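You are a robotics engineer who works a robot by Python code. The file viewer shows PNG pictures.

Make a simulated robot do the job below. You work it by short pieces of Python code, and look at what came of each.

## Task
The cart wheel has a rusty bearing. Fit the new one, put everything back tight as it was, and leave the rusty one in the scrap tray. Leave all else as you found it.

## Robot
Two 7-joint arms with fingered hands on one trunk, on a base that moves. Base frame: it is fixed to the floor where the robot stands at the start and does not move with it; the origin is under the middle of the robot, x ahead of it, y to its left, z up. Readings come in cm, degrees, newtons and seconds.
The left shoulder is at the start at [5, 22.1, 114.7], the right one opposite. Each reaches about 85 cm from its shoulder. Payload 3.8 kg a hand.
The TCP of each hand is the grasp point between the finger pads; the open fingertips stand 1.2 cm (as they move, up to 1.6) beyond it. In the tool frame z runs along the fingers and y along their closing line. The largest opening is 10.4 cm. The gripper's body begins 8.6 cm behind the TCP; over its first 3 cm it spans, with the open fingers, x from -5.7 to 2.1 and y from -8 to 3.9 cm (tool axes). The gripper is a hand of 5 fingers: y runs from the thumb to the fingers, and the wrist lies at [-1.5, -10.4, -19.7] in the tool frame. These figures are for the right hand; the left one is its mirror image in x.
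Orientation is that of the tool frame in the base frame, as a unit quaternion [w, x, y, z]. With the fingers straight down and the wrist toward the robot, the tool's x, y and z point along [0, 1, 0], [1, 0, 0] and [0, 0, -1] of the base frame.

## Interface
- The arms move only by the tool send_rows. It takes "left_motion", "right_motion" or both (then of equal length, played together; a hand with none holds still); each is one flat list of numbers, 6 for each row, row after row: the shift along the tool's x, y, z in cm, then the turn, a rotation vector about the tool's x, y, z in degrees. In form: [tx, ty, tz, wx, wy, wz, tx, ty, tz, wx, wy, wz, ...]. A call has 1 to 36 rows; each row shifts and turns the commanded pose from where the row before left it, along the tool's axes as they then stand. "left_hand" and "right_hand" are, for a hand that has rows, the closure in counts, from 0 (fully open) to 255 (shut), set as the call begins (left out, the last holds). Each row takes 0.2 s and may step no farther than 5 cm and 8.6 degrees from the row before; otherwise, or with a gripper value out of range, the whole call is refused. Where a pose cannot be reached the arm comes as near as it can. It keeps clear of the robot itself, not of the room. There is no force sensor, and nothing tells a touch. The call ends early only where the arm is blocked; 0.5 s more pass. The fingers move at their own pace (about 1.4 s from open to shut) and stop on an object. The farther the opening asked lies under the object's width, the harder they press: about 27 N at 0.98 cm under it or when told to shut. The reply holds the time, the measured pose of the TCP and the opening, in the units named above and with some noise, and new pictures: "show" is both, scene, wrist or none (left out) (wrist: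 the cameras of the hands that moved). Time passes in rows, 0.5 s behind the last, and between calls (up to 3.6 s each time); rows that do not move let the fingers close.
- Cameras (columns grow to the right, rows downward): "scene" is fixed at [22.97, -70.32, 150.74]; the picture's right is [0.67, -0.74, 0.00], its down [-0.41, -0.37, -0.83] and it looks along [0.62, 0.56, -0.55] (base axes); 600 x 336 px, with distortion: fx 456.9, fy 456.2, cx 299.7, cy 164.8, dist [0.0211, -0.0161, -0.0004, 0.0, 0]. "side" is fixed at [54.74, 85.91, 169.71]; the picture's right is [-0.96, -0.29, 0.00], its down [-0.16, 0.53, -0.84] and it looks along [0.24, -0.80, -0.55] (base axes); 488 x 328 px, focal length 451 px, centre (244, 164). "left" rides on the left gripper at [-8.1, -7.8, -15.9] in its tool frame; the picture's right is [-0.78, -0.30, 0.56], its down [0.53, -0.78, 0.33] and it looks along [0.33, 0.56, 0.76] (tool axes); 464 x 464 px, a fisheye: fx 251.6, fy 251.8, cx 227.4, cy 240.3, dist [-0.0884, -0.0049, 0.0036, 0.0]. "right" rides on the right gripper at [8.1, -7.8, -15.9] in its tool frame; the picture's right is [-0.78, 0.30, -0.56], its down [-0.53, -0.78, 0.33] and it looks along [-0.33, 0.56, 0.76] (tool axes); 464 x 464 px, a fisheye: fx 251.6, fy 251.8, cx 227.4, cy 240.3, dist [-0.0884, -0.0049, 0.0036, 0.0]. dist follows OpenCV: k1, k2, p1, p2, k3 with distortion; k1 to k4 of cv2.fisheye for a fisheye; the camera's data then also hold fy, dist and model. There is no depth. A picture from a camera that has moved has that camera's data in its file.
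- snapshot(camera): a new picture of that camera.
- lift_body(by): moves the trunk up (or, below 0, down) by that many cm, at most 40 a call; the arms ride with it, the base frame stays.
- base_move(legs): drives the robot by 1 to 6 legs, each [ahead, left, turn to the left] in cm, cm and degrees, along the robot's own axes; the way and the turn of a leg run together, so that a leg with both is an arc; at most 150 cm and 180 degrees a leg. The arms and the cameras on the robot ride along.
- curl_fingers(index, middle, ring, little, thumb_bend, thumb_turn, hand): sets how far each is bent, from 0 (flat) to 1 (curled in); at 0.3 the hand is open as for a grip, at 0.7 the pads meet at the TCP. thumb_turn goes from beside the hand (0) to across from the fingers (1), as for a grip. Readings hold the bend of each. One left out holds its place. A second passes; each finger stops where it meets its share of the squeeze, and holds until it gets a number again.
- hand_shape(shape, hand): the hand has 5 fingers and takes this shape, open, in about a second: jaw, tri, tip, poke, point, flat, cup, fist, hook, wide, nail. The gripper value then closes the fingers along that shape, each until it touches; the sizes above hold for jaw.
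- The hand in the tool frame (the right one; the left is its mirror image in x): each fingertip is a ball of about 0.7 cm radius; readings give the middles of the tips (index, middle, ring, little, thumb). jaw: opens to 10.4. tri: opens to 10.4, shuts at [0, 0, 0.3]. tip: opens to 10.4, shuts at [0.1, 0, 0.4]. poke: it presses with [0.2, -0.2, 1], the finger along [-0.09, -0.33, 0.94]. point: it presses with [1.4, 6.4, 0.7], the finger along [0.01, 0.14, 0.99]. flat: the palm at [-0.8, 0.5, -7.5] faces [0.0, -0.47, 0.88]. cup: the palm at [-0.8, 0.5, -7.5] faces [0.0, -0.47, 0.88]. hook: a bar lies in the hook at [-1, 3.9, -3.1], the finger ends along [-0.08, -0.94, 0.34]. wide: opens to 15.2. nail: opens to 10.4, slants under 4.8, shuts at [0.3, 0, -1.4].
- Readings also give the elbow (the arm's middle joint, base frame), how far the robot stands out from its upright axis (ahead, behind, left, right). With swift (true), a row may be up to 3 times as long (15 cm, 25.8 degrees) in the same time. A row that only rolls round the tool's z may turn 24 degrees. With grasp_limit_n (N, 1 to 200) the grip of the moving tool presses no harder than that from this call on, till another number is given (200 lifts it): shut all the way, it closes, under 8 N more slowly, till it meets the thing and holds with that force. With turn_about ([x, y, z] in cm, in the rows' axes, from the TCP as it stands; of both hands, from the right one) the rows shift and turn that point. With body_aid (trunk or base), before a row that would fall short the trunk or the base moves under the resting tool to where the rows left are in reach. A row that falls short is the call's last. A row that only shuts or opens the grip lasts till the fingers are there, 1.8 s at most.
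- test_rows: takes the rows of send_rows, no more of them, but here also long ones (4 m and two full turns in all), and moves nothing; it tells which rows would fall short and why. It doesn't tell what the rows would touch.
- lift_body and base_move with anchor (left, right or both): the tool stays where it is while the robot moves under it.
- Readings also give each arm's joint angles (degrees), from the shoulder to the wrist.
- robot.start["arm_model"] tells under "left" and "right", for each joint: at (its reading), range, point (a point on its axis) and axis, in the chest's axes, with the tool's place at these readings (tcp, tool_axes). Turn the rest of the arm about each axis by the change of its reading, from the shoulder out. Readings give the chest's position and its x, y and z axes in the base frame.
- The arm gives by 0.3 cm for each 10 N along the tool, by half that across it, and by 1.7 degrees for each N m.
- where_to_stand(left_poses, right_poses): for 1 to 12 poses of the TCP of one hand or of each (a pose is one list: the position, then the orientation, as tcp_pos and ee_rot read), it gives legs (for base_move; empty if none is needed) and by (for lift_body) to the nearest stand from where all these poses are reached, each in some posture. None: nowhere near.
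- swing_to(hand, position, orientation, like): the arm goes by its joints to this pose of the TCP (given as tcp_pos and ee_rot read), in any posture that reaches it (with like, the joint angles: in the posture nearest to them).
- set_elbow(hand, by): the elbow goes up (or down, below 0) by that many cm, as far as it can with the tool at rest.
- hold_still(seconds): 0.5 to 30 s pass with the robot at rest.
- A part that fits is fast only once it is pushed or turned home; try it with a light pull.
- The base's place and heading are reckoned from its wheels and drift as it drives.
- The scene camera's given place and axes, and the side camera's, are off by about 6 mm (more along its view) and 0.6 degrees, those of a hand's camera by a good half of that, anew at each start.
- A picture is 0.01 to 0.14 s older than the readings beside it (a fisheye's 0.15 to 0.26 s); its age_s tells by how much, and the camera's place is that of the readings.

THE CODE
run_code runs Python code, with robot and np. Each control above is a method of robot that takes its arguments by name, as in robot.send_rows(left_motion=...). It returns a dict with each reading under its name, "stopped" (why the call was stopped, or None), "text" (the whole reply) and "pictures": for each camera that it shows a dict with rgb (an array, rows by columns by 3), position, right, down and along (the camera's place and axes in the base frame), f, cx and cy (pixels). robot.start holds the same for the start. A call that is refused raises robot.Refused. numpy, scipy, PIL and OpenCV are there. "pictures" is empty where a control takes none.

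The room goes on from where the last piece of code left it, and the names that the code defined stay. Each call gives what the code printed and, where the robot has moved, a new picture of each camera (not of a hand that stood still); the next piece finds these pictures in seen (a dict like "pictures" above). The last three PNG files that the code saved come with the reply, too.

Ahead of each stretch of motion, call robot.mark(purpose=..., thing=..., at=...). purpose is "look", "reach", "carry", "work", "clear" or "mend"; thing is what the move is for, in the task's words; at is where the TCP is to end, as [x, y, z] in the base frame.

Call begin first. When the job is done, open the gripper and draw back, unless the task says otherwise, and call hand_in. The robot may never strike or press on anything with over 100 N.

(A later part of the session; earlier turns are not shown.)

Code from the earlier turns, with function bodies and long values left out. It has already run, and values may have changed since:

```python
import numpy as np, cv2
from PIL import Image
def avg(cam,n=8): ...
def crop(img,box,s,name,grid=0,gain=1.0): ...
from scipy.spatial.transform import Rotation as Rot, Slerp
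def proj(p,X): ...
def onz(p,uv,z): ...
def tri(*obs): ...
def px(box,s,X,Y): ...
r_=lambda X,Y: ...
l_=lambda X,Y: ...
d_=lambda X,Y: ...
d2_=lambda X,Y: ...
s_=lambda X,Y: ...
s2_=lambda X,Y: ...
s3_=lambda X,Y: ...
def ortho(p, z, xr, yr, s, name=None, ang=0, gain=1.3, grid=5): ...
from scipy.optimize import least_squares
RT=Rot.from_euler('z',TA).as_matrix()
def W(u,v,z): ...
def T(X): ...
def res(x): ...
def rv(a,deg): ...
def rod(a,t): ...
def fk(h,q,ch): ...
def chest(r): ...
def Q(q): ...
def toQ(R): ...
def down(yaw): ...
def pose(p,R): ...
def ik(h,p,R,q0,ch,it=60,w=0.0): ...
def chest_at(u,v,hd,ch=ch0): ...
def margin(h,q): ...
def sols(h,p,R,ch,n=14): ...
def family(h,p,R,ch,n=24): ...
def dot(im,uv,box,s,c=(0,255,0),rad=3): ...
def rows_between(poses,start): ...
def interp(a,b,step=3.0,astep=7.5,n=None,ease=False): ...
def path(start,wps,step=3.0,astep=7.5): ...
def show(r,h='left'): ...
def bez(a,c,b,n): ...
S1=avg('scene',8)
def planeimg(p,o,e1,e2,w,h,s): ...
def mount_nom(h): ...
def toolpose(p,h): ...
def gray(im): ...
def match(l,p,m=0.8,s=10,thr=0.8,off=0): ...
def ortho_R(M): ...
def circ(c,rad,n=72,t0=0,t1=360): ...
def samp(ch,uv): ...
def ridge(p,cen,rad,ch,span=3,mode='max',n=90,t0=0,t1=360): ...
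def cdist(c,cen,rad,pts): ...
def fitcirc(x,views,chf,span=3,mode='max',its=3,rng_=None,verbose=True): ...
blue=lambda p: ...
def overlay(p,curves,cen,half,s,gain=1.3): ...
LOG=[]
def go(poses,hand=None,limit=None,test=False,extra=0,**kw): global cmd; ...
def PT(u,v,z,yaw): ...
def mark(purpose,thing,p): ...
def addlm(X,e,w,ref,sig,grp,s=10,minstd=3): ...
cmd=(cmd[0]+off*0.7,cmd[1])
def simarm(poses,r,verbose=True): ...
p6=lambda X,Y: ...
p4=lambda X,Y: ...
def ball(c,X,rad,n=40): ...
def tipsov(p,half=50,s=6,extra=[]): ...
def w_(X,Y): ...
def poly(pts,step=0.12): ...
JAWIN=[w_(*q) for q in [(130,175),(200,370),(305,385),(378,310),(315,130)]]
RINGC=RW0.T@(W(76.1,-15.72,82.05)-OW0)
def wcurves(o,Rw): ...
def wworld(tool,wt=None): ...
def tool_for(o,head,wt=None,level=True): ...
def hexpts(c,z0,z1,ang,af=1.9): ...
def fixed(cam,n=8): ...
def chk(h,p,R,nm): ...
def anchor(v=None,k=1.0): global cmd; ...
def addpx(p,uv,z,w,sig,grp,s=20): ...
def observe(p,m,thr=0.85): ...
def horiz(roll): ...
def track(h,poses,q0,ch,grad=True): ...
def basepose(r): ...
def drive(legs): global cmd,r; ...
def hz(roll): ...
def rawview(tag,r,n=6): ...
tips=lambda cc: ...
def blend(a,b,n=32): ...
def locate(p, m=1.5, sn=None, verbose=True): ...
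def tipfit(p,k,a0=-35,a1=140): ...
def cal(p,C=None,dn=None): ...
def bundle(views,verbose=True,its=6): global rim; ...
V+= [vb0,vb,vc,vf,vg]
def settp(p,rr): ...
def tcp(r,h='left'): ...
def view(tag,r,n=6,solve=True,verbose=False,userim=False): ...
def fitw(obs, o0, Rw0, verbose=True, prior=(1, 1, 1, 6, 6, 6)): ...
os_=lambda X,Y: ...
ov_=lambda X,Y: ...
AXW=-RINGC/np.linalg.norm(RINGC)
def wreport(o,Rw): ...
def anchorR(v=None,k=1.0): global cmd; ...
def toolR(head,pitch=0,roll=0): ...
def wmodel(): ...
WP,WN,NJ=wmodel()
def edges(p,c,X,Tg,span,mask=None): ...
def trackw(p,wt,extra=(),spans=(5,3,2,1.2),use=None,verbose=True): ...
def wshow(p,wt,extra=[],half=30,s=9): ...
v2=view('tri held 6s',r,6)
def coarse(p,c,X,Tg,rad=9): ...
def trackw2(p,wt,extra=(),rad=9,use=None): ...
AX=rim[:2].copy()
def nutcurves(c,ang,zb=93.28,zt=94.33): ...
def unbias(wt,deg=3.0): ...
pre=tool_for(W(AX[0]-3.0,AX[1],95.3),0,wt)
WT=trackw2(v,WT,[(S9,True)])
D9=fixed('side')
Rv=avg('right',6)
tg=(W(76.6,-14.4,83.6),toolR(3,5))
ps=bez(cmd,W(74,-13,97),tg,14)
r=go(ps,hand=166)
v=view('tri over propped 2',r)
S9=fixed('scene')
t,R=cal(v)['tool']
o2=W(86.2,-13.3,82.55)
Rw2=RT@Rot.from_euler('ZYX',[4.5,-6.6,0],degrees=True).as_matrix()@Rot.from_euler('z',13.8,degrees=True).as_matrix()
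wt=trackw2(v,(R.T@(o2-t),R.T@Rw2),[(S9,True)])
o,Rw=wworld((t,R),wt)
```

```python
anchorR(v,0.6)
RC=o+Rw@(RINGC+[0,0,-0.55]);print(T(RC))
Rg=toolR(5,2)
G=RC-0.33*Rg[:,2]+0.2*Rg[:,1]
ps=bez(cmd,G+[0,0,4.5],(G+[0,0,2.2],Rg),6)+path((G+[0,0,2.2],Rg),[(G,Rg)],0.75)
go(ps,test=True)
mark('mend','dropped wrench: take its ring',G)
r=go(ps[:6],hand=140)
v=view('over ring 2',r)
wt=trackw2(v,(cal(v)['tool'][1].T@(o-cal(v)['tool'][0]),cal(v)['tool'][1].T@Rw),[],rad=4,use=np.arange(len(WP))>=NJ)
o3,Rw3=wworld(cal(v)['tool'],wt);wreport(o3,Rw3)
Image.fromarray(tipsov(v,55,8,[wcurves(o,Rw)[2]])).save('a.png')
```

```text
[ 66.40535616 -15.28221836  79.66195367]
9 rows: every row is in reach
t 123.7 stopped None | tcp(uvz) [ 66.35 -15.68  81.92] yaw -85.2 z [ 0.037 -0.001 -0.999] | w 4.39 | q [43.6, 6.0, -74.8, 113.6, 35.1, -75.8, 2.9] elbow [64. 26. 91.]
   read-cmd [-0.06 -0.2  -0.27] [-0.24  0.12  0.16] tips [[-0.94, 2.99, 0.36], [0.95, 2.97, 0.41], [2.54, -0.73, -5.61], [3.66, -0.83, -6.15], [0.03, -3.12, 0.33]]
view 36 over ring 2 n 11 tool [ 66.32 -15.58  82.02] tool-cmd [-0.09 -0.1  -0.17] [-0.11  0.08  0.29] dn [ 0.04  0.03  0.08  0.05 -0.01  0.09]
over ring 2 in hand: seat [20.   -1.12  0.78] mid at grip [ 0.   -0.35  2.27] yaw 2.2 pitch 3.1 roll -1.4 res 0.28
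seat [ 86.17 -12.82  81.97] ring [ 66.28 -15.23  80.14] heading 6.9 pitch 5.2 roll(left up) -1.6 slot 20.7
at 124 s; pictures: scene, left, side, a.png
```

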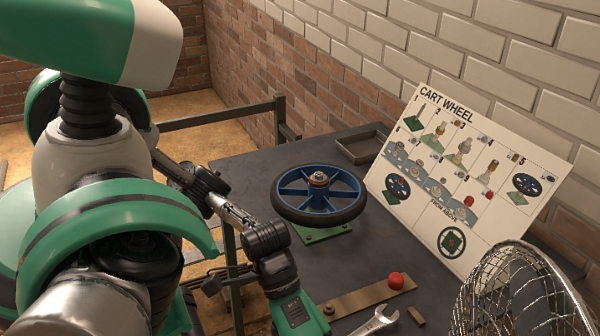

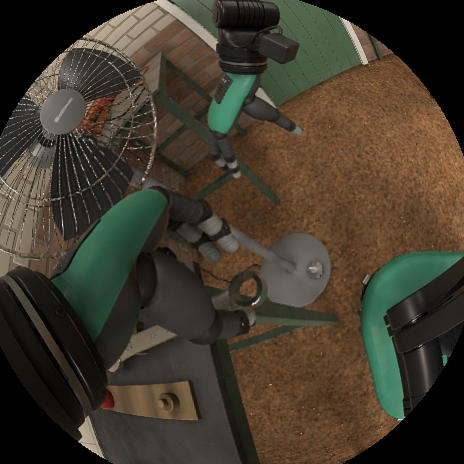

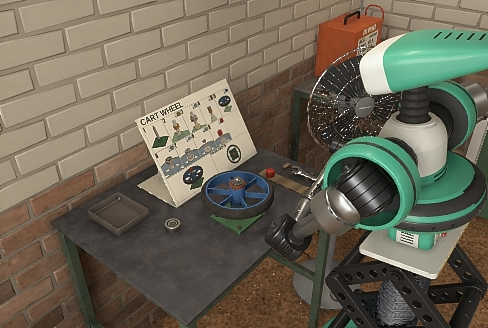

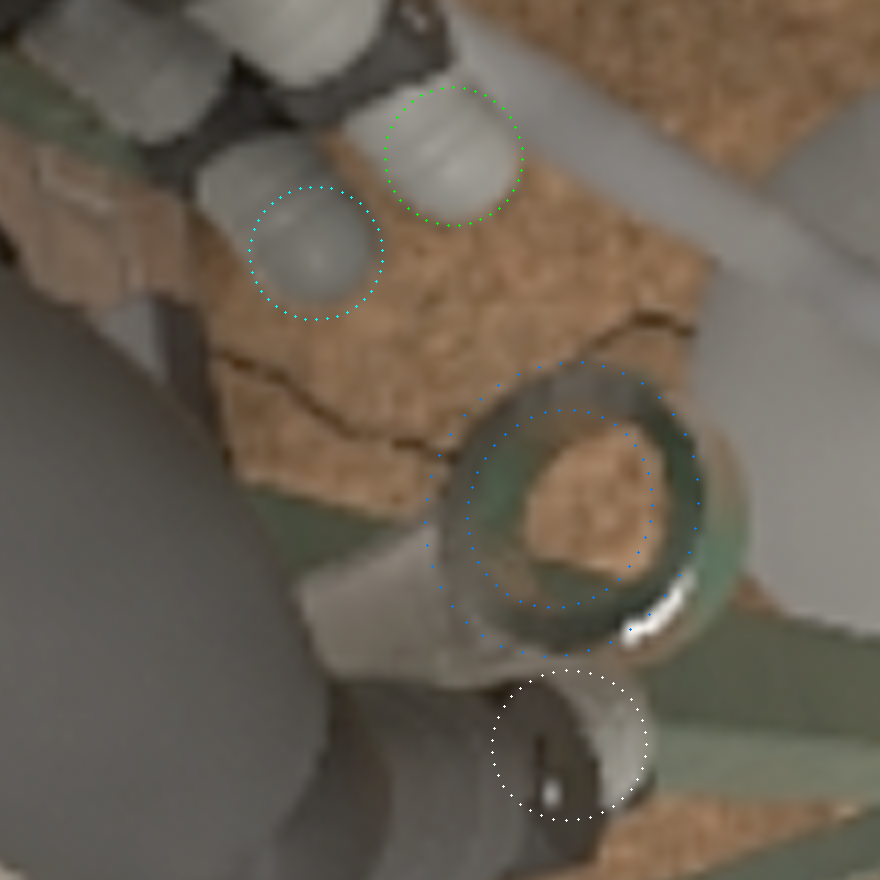

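```python
anchorR(v,0.6)
RC=W(66.37,-15.27,79.6);G=RC-0.27*Rg[:,2]+0.2*Rg[:,1]
r=go(path(cmd,[(G,Rg)],0.75))
r=go([],hand=255,limit=14,extra=1)
def ringpose(u,v_,z,head):
    R_=toolR(head-1.9,2);return (W(u,v_,z)-0.27*R_[:,2]+0.2*R_[:,1],R_)
ps=path(cmd,[ringpose(67.5,-15.1,80.2,3)+(0.6,),ringpose(69.4,-14.85,80.45,-1.5)+(0.65,)],astep=1.5)
mark('mend','dropped wrench: push it onto both blocks',W(76,-15,81.6))
r=go(ps)
v=view('ring pushed',r);S9=fixed('scene')
Image.fromarray(np.hstack([ortho(cal(p),82,(64,96),(-22,-8),30,ang=-22.5,grid=1) for p in (S9,v)])).save('a.png')
crop(S9['rgb'],(345,280,440,336),10,'b.png',10,1.3)
```

```text
t 124.7 stopped None | tcp(uvz) [ 66.46 -15.4   79.86] yaw -84.7 z [ 0.033 -0.002 -0.999] | w 4.39 | q [42.2, 7.2, -75.9, 111.9, 33.7, -72.8, 2.2] elbow [63. 26. 90.]
   read-cmd [ 0.08  0.07 -0.01] [-0.27 -0.11 -0.28] tips [[-0.94, 2.99, 0.36], [0.95, 2.97, 0.41], [2.54, -0.73, -5.61], [3.66, -0.83, -6.15], [0.03, -3.12, 0.33]]
t 126.0 stopped None | tcp(uvz) [ 66.43 -15.36  79.88] yaw -84.7 z [ 0.033 -0.002 -0.999] | w 2.3 | q [42.1, 7.3, -75.9, 112.1, 33.6, -72.8, 2.2] elbow [63. 26. 91.]
   read-cmd [0.05 0.11 0.01] [-0.27 -0.11 -0.28] tips [[-0.95, 1.8, 0.45], [0.93, 1.82, 0.39], [2.54, -0.73, -5.61], [3.66, -0.83, -6.15], [-0.03, -1.99, 0.34]]
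t 127.6 stopped None | tcp(uvz) [ 69.51 -14.88  80.6 ] yaw -93.0 z [ 0.033 -0.004 -0.999] | w 2.06 | q [46.7, 7.7, -72.5, 107.3, 45.9, -71.3, -10.5] elbow [65. 27. 92.]
   read-cmd [ 0.14  0.17 -0.12] [-0.13 -0.09 -0.4 ] tips [[-0.95, 1.8, 0.45], [0.93, 1.82, 0.39], [2.54, -0.46, -6.54], [3.61, -0.5, -7.17], [-0.03, -1.99, 0.34]]
view 37 ring pushed n 12 tool [ 69.27 -14.91  80.51] tool-cmd [-0.11  0.14 -0.21] [-0.06 -0.09 -0.55] dn [-0.24  0.01 -0.13  0.07 -0.04 -0.14]
at 128 s; pictures: scene, left, side, a.png, b.png
```

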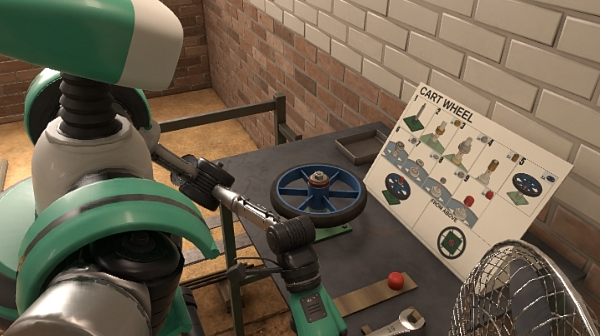

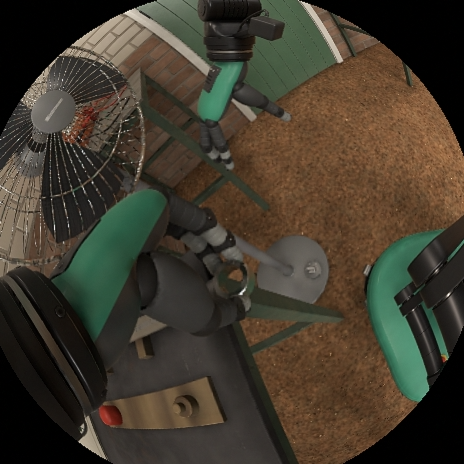

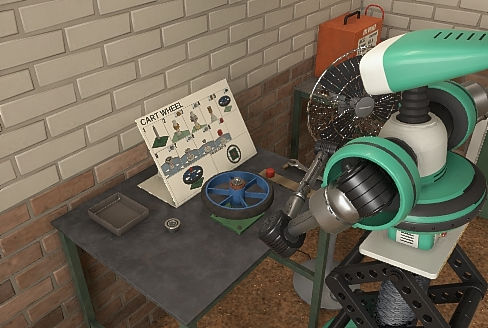

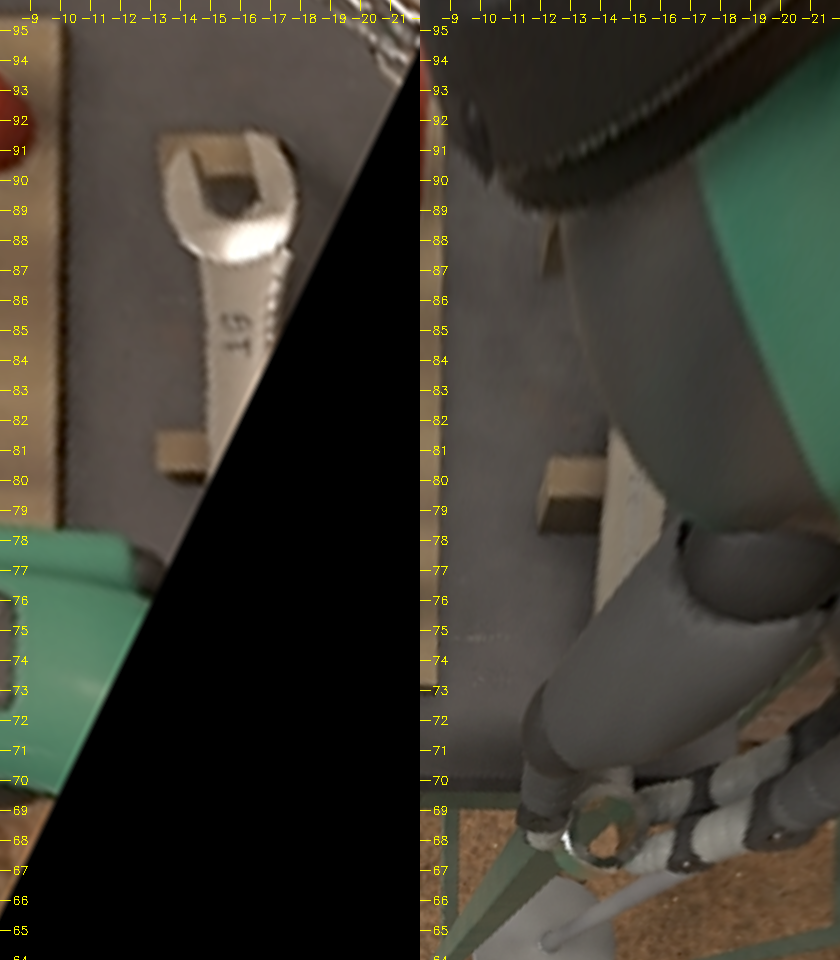

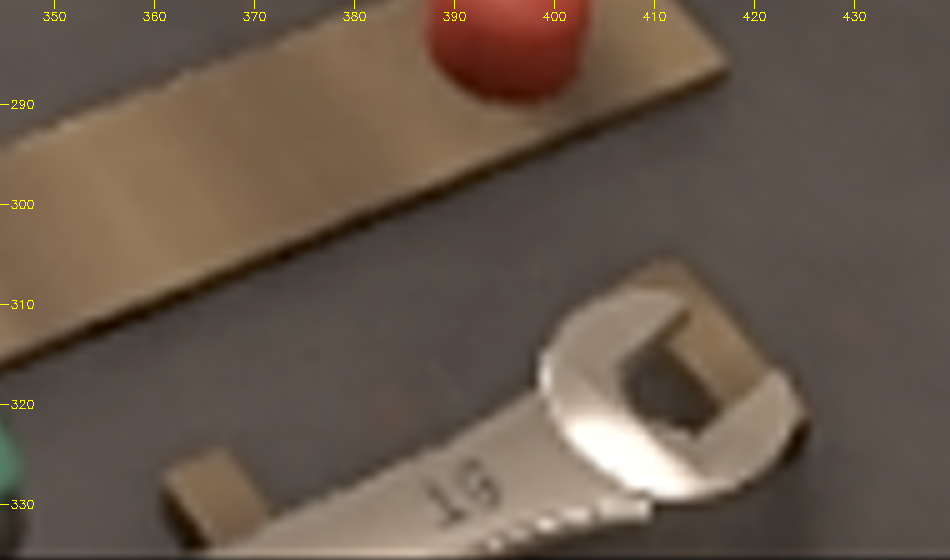

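```python
anchorR(v,0.3)
ps=path(cmd,[ringpose(69.7,-14.7,80.55,0.8)+(0.5,),ringpose(70.25,-14.7,81.0,1.2)+(0.4,),ringpose(71.5,-14.7,81.3,1.2)+(0.7,),ringpose(76.0,-14.8,81.32,1.0)+(1.0,)],astep=1.5)
r=go(ps)
v=view('ring pushed 2',r);S9=fixed('scene')
Image.fromarray(np.hstack([ortho(cal(p),81.83,(70,100),(-22,-8),30,ang=-22.5,grid=1) for p in (S1,S9,v)])).save('a.png')
```

```text
t 130.3 stopped None | tcp(uvz) [ 76.31 -15.06  81.83] yaw -91.0 z [ 0.031 -0.004 -1.   ] | w 1.98 | q [51.3, 5.2, -67.3, 97.2, 52.1, -70.8, -16.8] elbow [67. 26. 94.]
   read-cmd [ 0.32 -0.06  0.24] [-0.2  -0.21  0.09] tips [[-0.95, 1.72, 0.39], [0.86, 1.67, 0.33], [2.55, -0.35, -6.44], [3.61, -0.5, -7.17], [-0.11, -1.92, 0.3]]
view 38 ring pushed 2 n 9 tool [ 76.15 -15.02  81.81] tool-cmd [ 0.16 -0.02  0.22] [-0.01 -0.16  0.05] dn [-0.05  0.09 -0.01  0.13  0.05 -0.09]
at 130 s; pictures: scene, left, side, a.png
```

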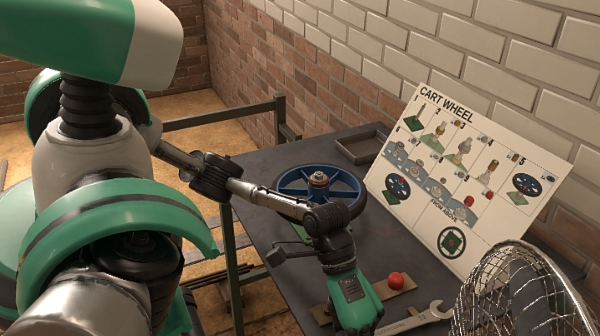

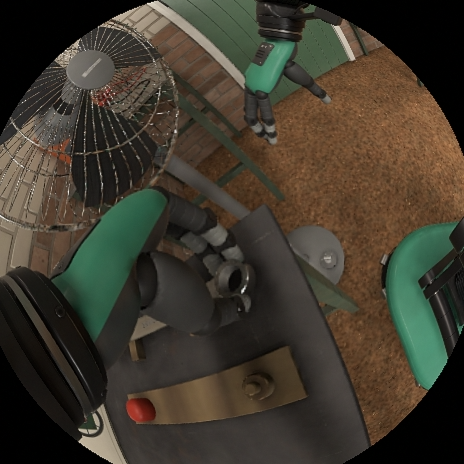

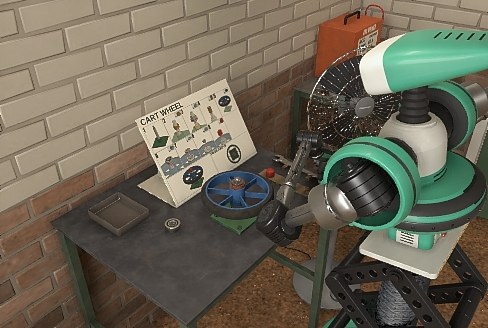

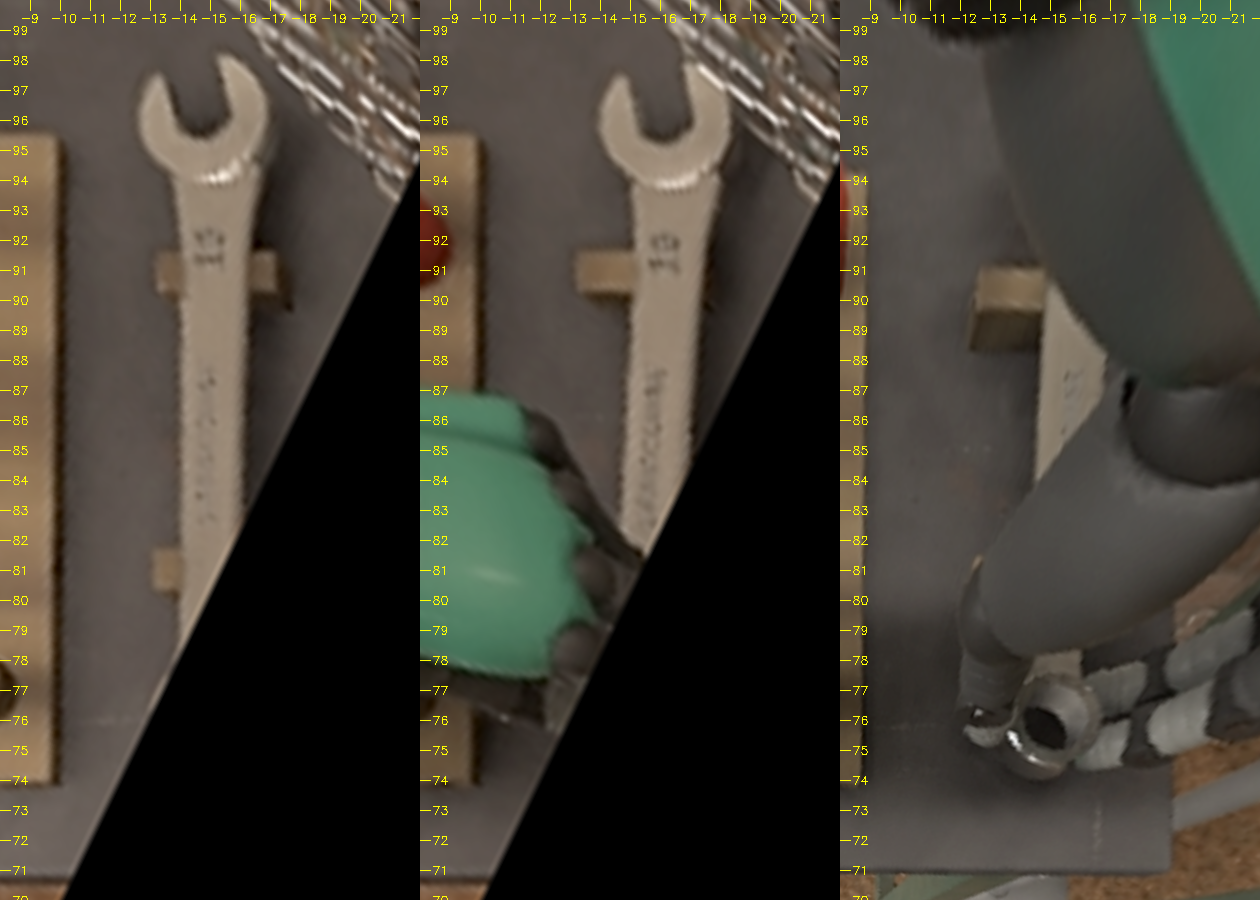

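```python
anchorR(v,0.3)
r=go(path(cmd,[ringpose(76.0,-14.7,81.35,6.5)],astep=2)+[ringpose(76.0,-14.7,81.22,5)])
r=go([],hand=145,extra=1)
ps=path(cmd,[(cmd[0]+[0,0,2.6],cmd[1],1.3)]);ps+=bez(ps[-1],W(80,-14.8,85),(W(86.2,-14.8,83.7),toolR(-0.6)),5)
mark('reach','wrench',W(86.2,-14.8,81.4))
r=go(ps[:2]);r=go(ps[2:],hand=166)
v=view('tri over blocks',r);S9=fixed('scene')
t,R=cal(v)['tool'];o2=W(96.15,-14.75,81.83);Rw2=RT@Rot.from_euler('z',13.2,degrees=True).as_matrix()
wt=trackw2(v,(R.T@(o2-t),R.T@Rw2),[(S9,True)],12);o,Rw=wworld((t,R),wt);wreport(o,Rw);print('mid at 10.3',T(o+Rw@(RINGC+10.3*AXW+[0,0,-0.4])).round(2))
Image.fromarray(np.vstack([wshow(v,wt,[],30,9),np.hstack([overlay(S9,wcurves(o,Rw),o,18,15),overlay(v,[],t,90,3)])])).save('a.png')
```

```text
t 131.4 stopped None | tcp(uvz) [ 76.16 -14.94  81.53] yaw -86.9 z [ 0.036  0.002 -0.999] | w 1.91 | q [50.2, 5.6, -67.9, 99.0, 47.8, -70.6, -11.7] elbow [66. 26. 94.]
   read-cmd [ 0.16 -0.04  0.05] [0.02 0.08 0.03] tips [[-0.95, 1.72, 0.39], [0.9, 1.63, 0.39], [2.55, -0.35, -6.44], [3.61, -0.5, -7.17], [-0.03, -1.91, 0.27]]
t 133.3 stopped None | tcp(uvz) [ 76.19 -14.94  81.48] yaw -86.9 z [ 0.038  0.003 -0.999] | w 4.38 | q [50.2, 5.6, -67.9, 98.9, 47.7, -70.6, -11.7] elbow [66. 26. 94.]
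   read-cmd [ 0.19 -0.04 -0.  ] [0.04 0.2  0.01] tips [[-0.88, 2.91, 0.37], [0.93, 2.89, 0.38], [2.61, -0.74, -5.54], [3.67, -0.79, -6.28], [0.07, -3.11, 0.33]]
t 134.1 stopped None | tcp(uvz) [ 76.1  -15.08  84.06] yaw -86.9 z [ 0.038  0.003 -0.999] | w 4.38 | q [52.0, 5.0, -66.4, 100.7, 48.9, -73.7, -10.2] elbow [67. 25. 95.]
   read-cmd [ 0.1  -0.18 -0.02] [0.04 0.2  0.01] tips [[-0.88, 2.91, 0.37], [0.93, 2.89, 0.38], [2.61, -0.74, -5.54], [3.63, -0.91, -6.16], [0.07, -3.11, 0.33]]
t 135.6 stopped None | tcp(uvz) [ 86.19 -15.02  83.53] yaw -90.6 z [-0.002 -0.    -1.   ] | w 3.46 | q [59.6, -1.4, -59.8, 75.3, 62.3, -71.5, -31.2] elbow [70. 22. 97.]
   read-cmd [-0.01 -0.22 -0.17] [-0.01 -0.12  0.04] tips [[-0.86, 2.44, 0.51], [0.91, 2.46, 0.4], [2.52, -0.72, -5.65], [3.61, -0.8, -6.17], [-0.06, -2.6, 0.27]]
view 39 tri over blocks n 7 tool [ 85.98 -15.03  83.5 ] tool-cmd [-0.22 -0.23 -0.2 ] [-0.01 -0.17 -0.2 ] dn [-0.1   0.03  0.02  0.02 -0.08 -0.22]
tri over blocks in hand: seat [9.99 1.02 1.62] mid at grip [0.   0.58 2.01] yaw -2.6 pitch -0.1 roll -1.4 res 0.19
seat [ 95.96 -16.11  81.85] ring [ 75.87 -15.07  81.93] heading -3.0 pitch -0.2 roll(left up) -1.4 slot 10.8
mid at 10.3 [ 86.15 -15.61  81.49]
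at 136 s; pictures: scene, left, side, a.png
```

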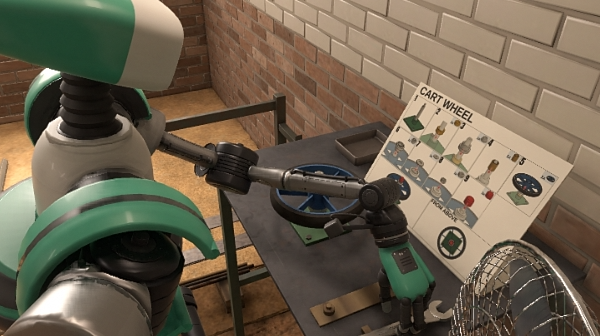

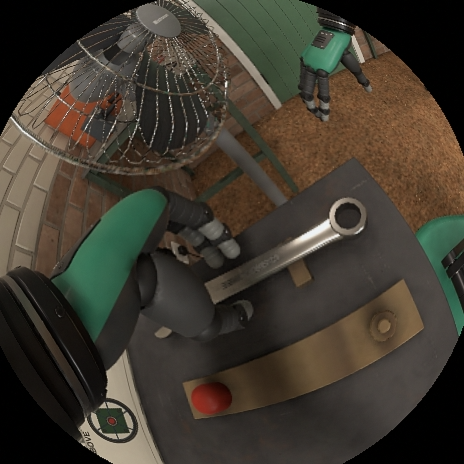

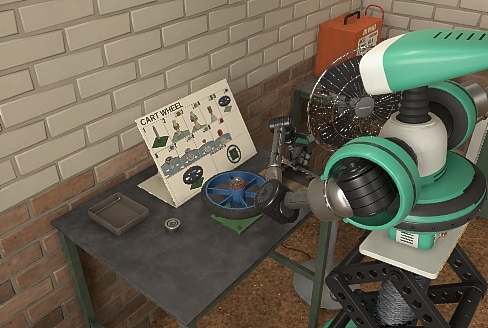

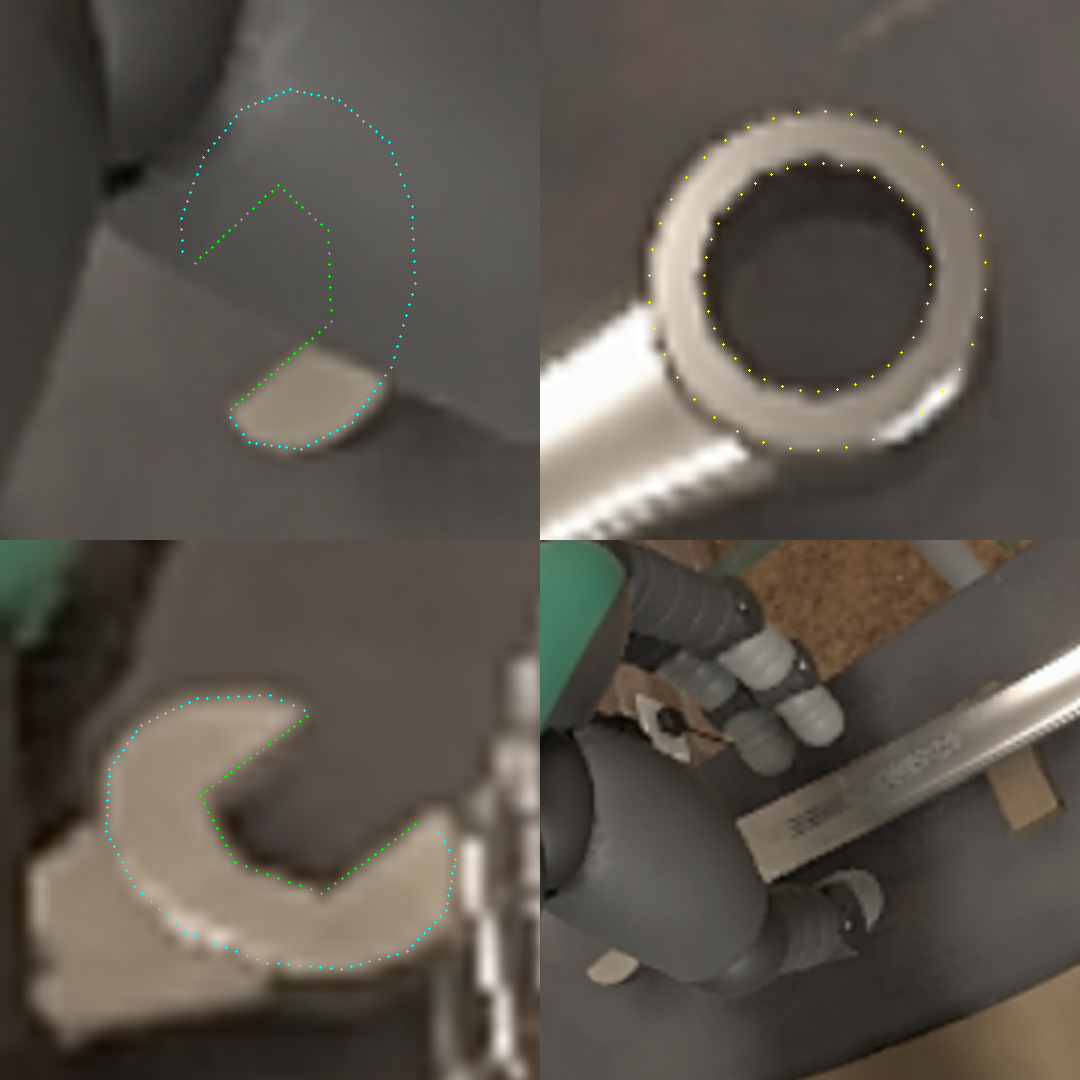

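```python
anchorR(v,0.5)
Rg=toolR(-3);G=W(86.15,-15.62,81.43)+0.1*Rg[:,1]
r=go(path(cmd,[(G+[0,0,1.0],Rg,0.6),(G,Rg,0.5)],astep=2))
r=go([],hand=255,limit=12,extra=1)
va=view('deep grip',r,6)
t,R=cal(va)['tool'];WT=trackw2(va,(R.T@(o-t),R.T@Rw))
r=go(path(cmd,[(cmd[0]+[0,0,0.7],cmd[1],0.35),(cmd[0]+W(0,0.9,0.7),toolR(-0.6),0.45)]),extra=3)
v=view('deep lifted',r,6);S9=fixed('scene')
WT=trackw2(v,WT,[(S9,True)]);wreport(*wworld(cal(v)['tool']))
Image.fromarray(np.hstack([crop(p['rgb'],(125,170,385,380),2.6,None,0,1.4) for p in (va,v)])).save('a.png')
Image.fromarray(wshow(v,WT)).save('b.png')
```

```text
t 136.9 stopped None | tcp(uvz) [ 86.49 -15.53  81.59] yaw -93.1 z [-0.002 -0.    -1.   ] | w 3.46 | q [63.9, -1.2, -66.6, 70.0, 69.8, -65.9, -34.7] elbow [71. 22. 99.]
   read-cmd [0.34 0.19 0.16] [-0.01 -0.12  0.11] tips [[-0.86, 2.44, 0.51], [0.91, 2.46, 0.4], [2.52, -0.72, -5.65], [3.61, -0.8, -6.17], [-0.06, -2.6, 0.27]]
t 139.4 stopped None | tcp(uvz) [ 86.51 -15.53  81.63] yaw -93.1 z [-0.002 -0.    -1.   ] | w 0.42 | q [63.9, -1.2, -66.6, 70.0, 69.8, -66.0, -34.7] elbow [71. 22. 99.]
   read-cmd [0.36 0.19 0.2 ] [-0.01 -0.12  0.11] tips [[-0.8, 0.41, 0.29], [0.9, 0.48, 0.22], [2.48, -0.57, -6.49], [3.69, -0.67, -7.08], [-0.07, -0.48, 0.15]]
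view 40 deep grip n 7 tool [ 86.47 -15.6   81.68] tool-cmd [0.33 0.12 0.25] [ 0.06 -0.07  0.07] dn [ 0.   -0.03  0.09  0.06  0.03  0.01]
deep grip in hand: seat [ 9.42  1.   -0.32] mid at grip [ 0.    0.23 -0.61] yaw -4.5 pitch -4.2 roll 3.5 res 0.32
t 140.9 stopped None | tcp(uvz) [ 86.58 -14.49  82.41] yaw -90.6 z [ 0.007 -0.003 -1.   ] | w 0.32 | q [63.6, 1.6, -66.2, 74.6, 68.2, -66.3, -30.8] elbow [71. 24. 99.]
   read-cmd [0.43 0.33 0.28] [-0.14  0.38  0.04] tips [[-0.8, 0.41, 0.29], [0.9, 0.48, 0.22], [2.52, -0.38, -6.55], [3.69, -0.67, -7.08], [0.04, -0.37, 0.12]]
view 41 deep lifted n 7 tool [ 86.52 -14.49  82.47] tool-cmd [0.37 0.33 0.34] [-0.04  0.37  0.16] dn [ 0.02 -0.02  0.05  0.03  0.    0.06]
deep lifted in hand: seat [9.27 1.96 0.19] mid at grip [ 0.    0.71 -0.01] yaw -7.5 pitch -3.7 roll 4.8 res 0.32
seat [ 95.76 -16.58  82.34] ring [ 75.88 -13.71  83.5 ] heading -8.2 pitch -3.3 roll(left up) 4.8 slot 5.5
at 141 s; pictures: scene, left, side, a.png, b.png
```

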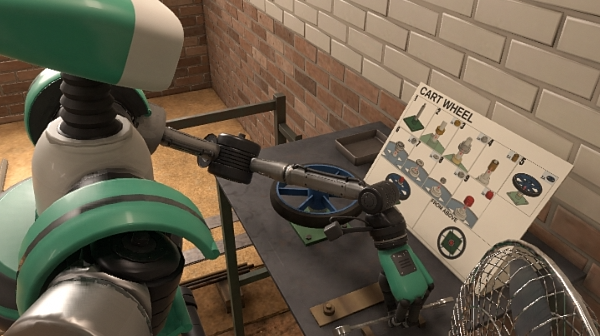

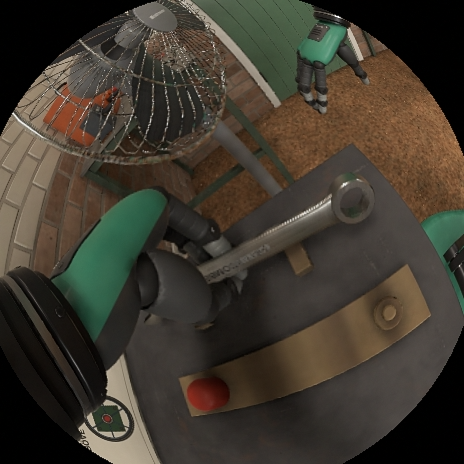

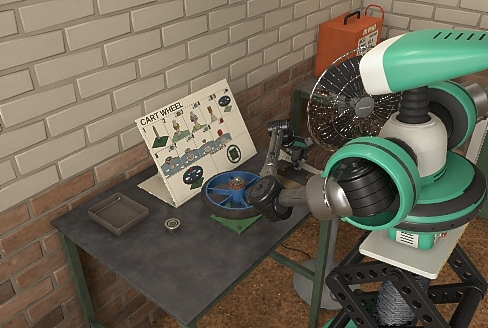

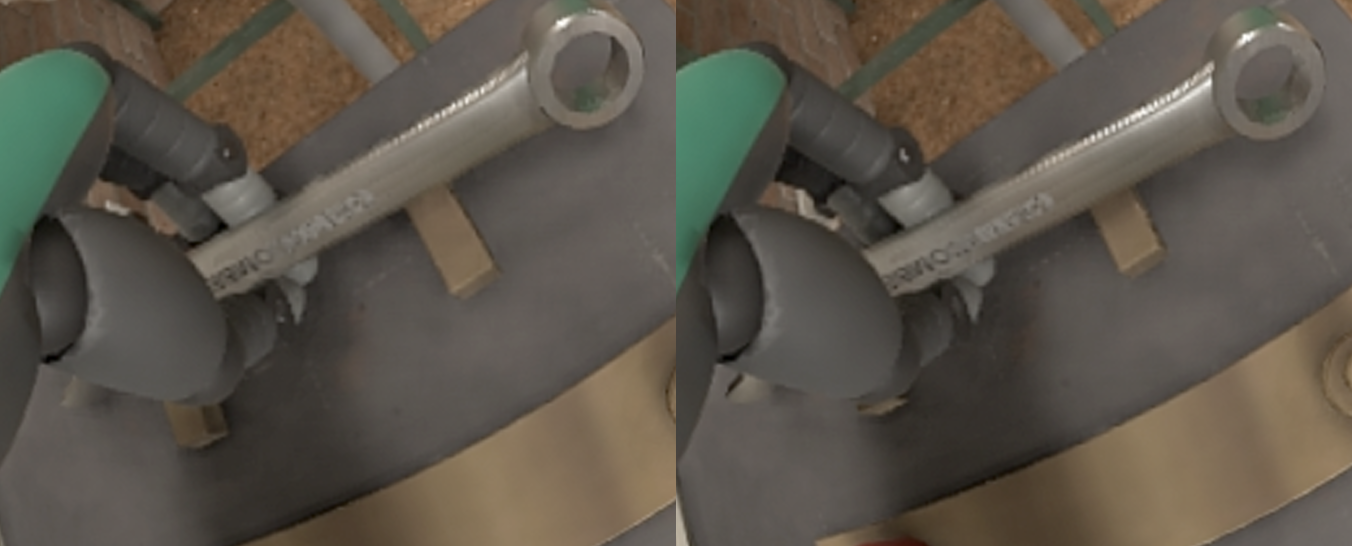

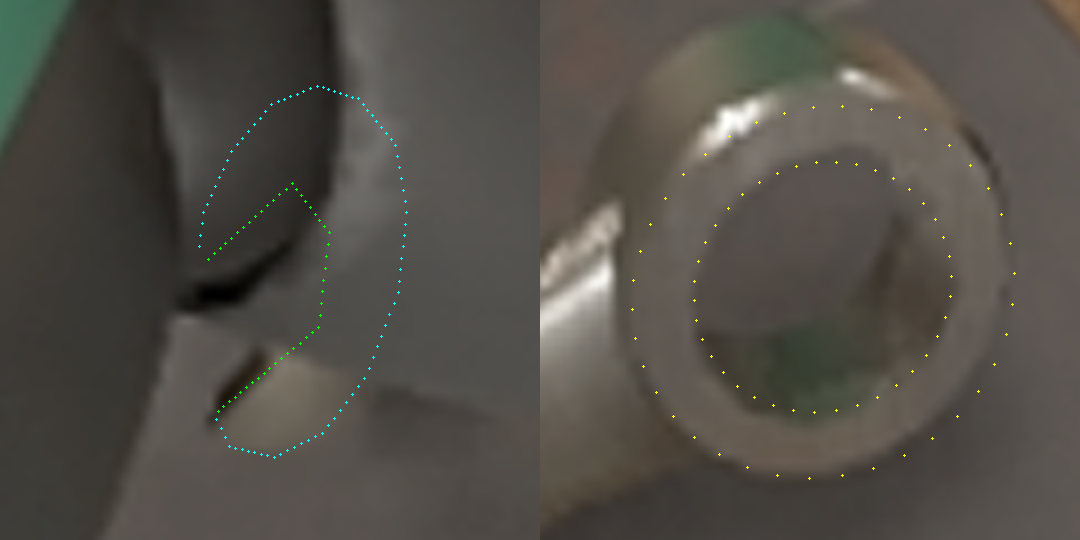

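```python
D9=fixed('side');Rv=avg('right',6)
crop(S9['rgb'],(325,280,465,336),9,'a.png',10,1.4)
crop(v['rgb'],(135,165,385,335),5,'b.png',10,1.5)
crop(Rv['rgb'],(100,0,260,50),8,'c.png',10,1.5)
```

```text
at 141 s; pictures: a.png, b.png, c.png
```

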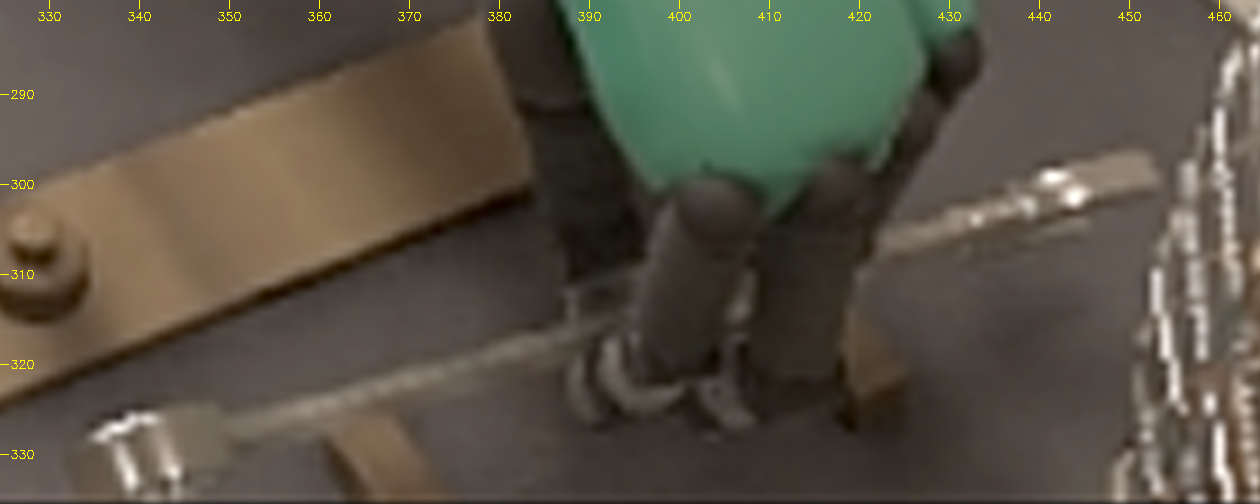

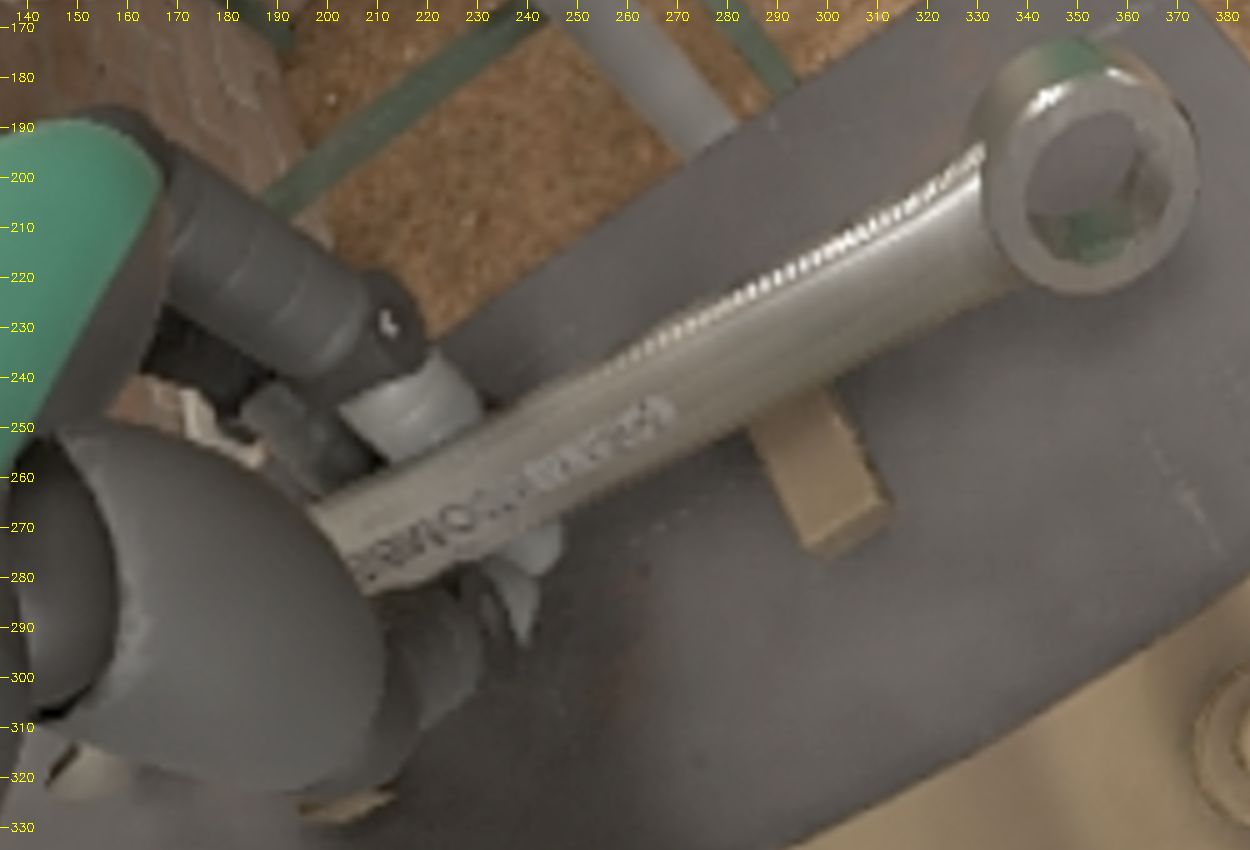

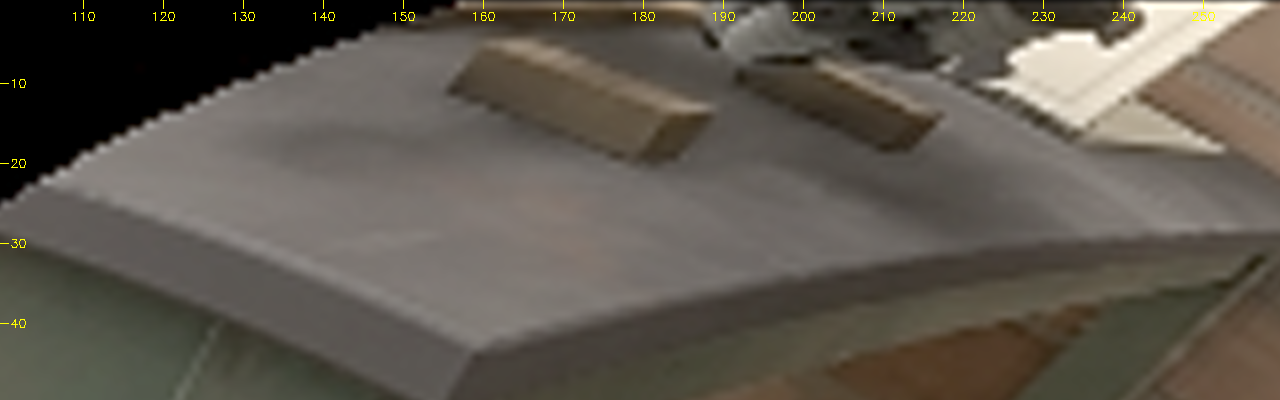

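```python
def wpose(mid,head,pitch,roll):
    Rw=RT@Rot.from_euler('ZYX',[head,-pitch,roll],degrees=True).as_matrix()@Rot.from_euler('z',13.8,degrees=True).as_matrix()
    return mid-Rw@(RINGC+10.3*AXW+[0,0,-0.4]),Rw
c=cal(v);cs=cal(S9)
pl_=lambda X,Y:px((135,165),5,X,Y);ps_=lambda X,Y:px((325,280),9,X,Y)
ringpts=[pl_(*q) for q in [(1195,160),(1170,245),(1080,293),(1005,262),(981,190),(1010,120),(1160,95)]]
inner=[pl_(*q) for q in [(1027,195),(1060,130),(1115,112),(1170,170),(1145,240),(1090,265),(1045,245)]]
bot=[pl_(*q) for q in [(970,140),(1010,65),(1075,41)]]
tt=np.linspace(0,2*np.pi,400);cc=np.c_[np.cos(tt),np.sin(tt),0*tt]
def dmin(cam,X,pts):
    U=proj(cam,X);return [np.min(np.linalg.norm(U-q,axis=1)) for q in pts]
def f(x):
    o,Rw=wpose(W(*x[:3]),*x[3:]);e=[]
    e+=dmin(c,o+(RINGC+1.53*cc)@Rw.T,ringpts)+dmin(c,o+(RINGC+1.08*cc)@Rw.T,inner)+dmin(c,o+(RINGC+[0,0,-1.1]+1.53*cc)@Rw.T,bot)
    e+=list(proj(cs,o+Rw@(RINGC+[0,0,-0.55]))[0]-ps_(150,455))
    ln=o+(RINGC+[0,0,-0.4]+np.outer(np.linspace(0,22,800),AXW))@Rw.T
    e+=dmin(cs,ln,[ps_(250,425),ps_(500,352),ps_(900,238),ps_(1140,172)])
    e+=list(proj(c,o+Rw@JAWIN[0])[0]-pl_(48,788))
    return np.array(e)
s=least_squares(f,[86.3,-15,83.5,-3,0,-58],loss='soft_l1',f_scale=0.5,diff_step=1e-4);print(s.x.round(2),s.fun.round(1))
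o,Rw=wpose(W(*s.x[:3]),*s.x[3:]);wreport(o,Rw);t,R=c['tool'];WT=(R.T@(o-t),R.T@Rw)
print('mid in tool',(R.T@(W(*s.x[:3])-t)).round(2),'axis',(WT[1]@AXW).round(3),'normal',WT[1][:,2].round(3))
Image.fromarray(np.vstack([wshow(v,WT),np.hstack([overlay(S9,wcurves(o,Rw),o,18,15),overlay(S9,wcurves(o,Rw),o+Rw@RINGC,18,15)])])).save('a.png')
```

```text
[ 86.22 -14.83  83.84  -6.85  -1.63 -65.83] [ 1.   0.4  0.2  0.1  1.3  1.9  0.5  1.3  0.1  0.2  0.2  0.4  0.1  1.3
  1.5  0.4  0.5  0.3  0.6  0.1  0.3  0.5  0.8 -0.6  0.2]
seat [ 96.02 -15.64  83.72] ring [ 76.05 -13.24  84.3 ] heading -6.8 pitch -1.7 roll(left up) -65.8 slot -1.1
mid in tool [-0.28  0.34 -1.37] axis [0.994 0.106 0.035] normal [ 0.111 -0.906 -0.409]
at 141 s; pictures: a.png
```

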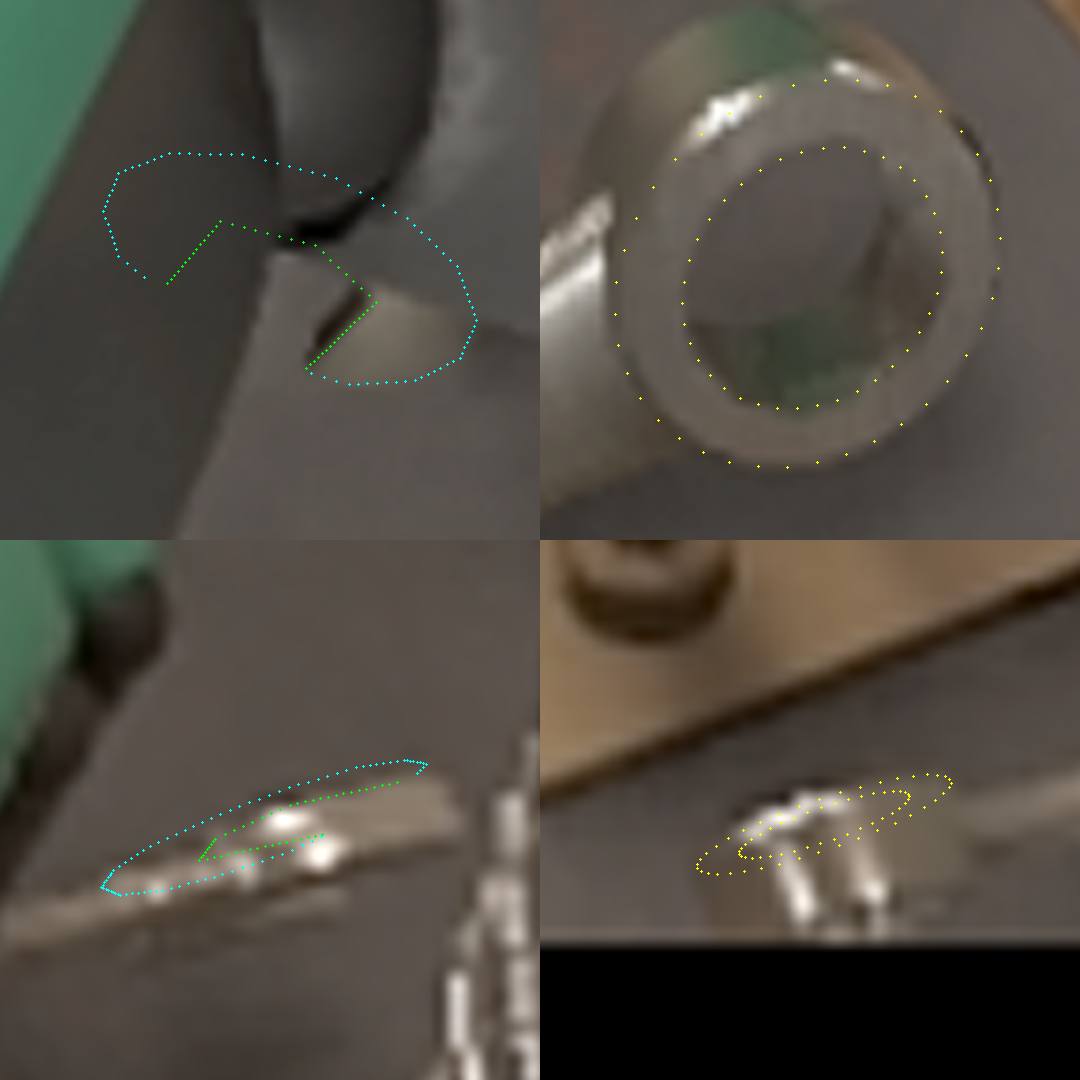

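```python
import inspect
from PIL import Image
S10=fixed('scene');D10=fixed('side')
pl=V[-1]
print(pl.keys())
Image.fromarray(np.clip(pl['rgb'],0,255).astype(np.uint8)).resize((1160,1160),Image.LANCZOS).save('a.png')
Image.fromarray(np.clip(S10['rgb'],0,255).astype(np.uint8)).resize((1500,840),Image.LANCZOS).save('b.png')
Image.fromarray(np.clip(D10['rgb'],0,255).astype(np.uint8)).resize((1220,820),Image.LANCZOS).save('c.png')
r=LOG[-1][1];print(r['text'])
```

```text
dict_keys(['position', 'right', 'down', 'along', 'f', 'cx', 'cy', 'fy', 'dist', 'model', 'age_s', 'rgb', 'tag', 'r', 'kind', 'pre', 'cmd', 'tp', 'norim', 'obs', 'rim', 'err', 'dn'])
time_s: 140.9
left_tcp_pos: [74.21, -46.87, 82.43]
left_ee_rot: [0.002, 0.98, -0.201, 0.003]
left_grip_width: 0.32
left_shape: tri
left_bend: [0.71, 0.71, 1.0, 1.0, 0.68, 1.0]
left_fingertips: [[-0.8, 0.41, 0.29], [0.9, 0.48, 0.22], [2.52, -0.38, -6.55], [3.69, -0.67, -7.08], [0.04, -0.37, 0.12]]
left_joint angles: [63.6, 1.6, -66.2, 74.6, 68.2, -66.3, -30.8]
left_elbow: [74.51, -5.2, 98.94]
right_tcp_pos: [42.1, -57.35, 72.0]
right_ee_rot: [0.0, 0.832, 0.554, -0.001]
right_grip_width: 10.37
right_shape: jaw
right_bend: [0.3, 0.3, 0.3, 0.3, 0.3, 0.97]
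right_fingertips: [[0.6, 5.79, 0.24], [-1.07, 5.88, 0.35], [-2.76, 5.96, -0.01], [-4.33, 5.71, -1.84], [0.05, -5.84, 0.2]]
right_joint angles: [74.9, 123.1, -131.5, 132.6, -24.3, -15.4, 92.1]
right_elbow: [12.9, -53.13, 118.47]
left joints allow a turn about the tool's z of: [50.0, -110.0]
trunk travel left (down, up): [-22.5, 23.2]
robot x, y, heading: [39.24, -12.8, -22.5]
stands out: [52.1, 32.3, 34.0, 54.9]
chest position: [40.13, -13.09, 115.11]
chest axes: [[0.9131, -0.3822, -0.142], [0.3862, 0.9224, 0.0003], [0.1309, -0.0551, 0.9899]]
at 141 s; pictures: a.png, b.png, c.png
```

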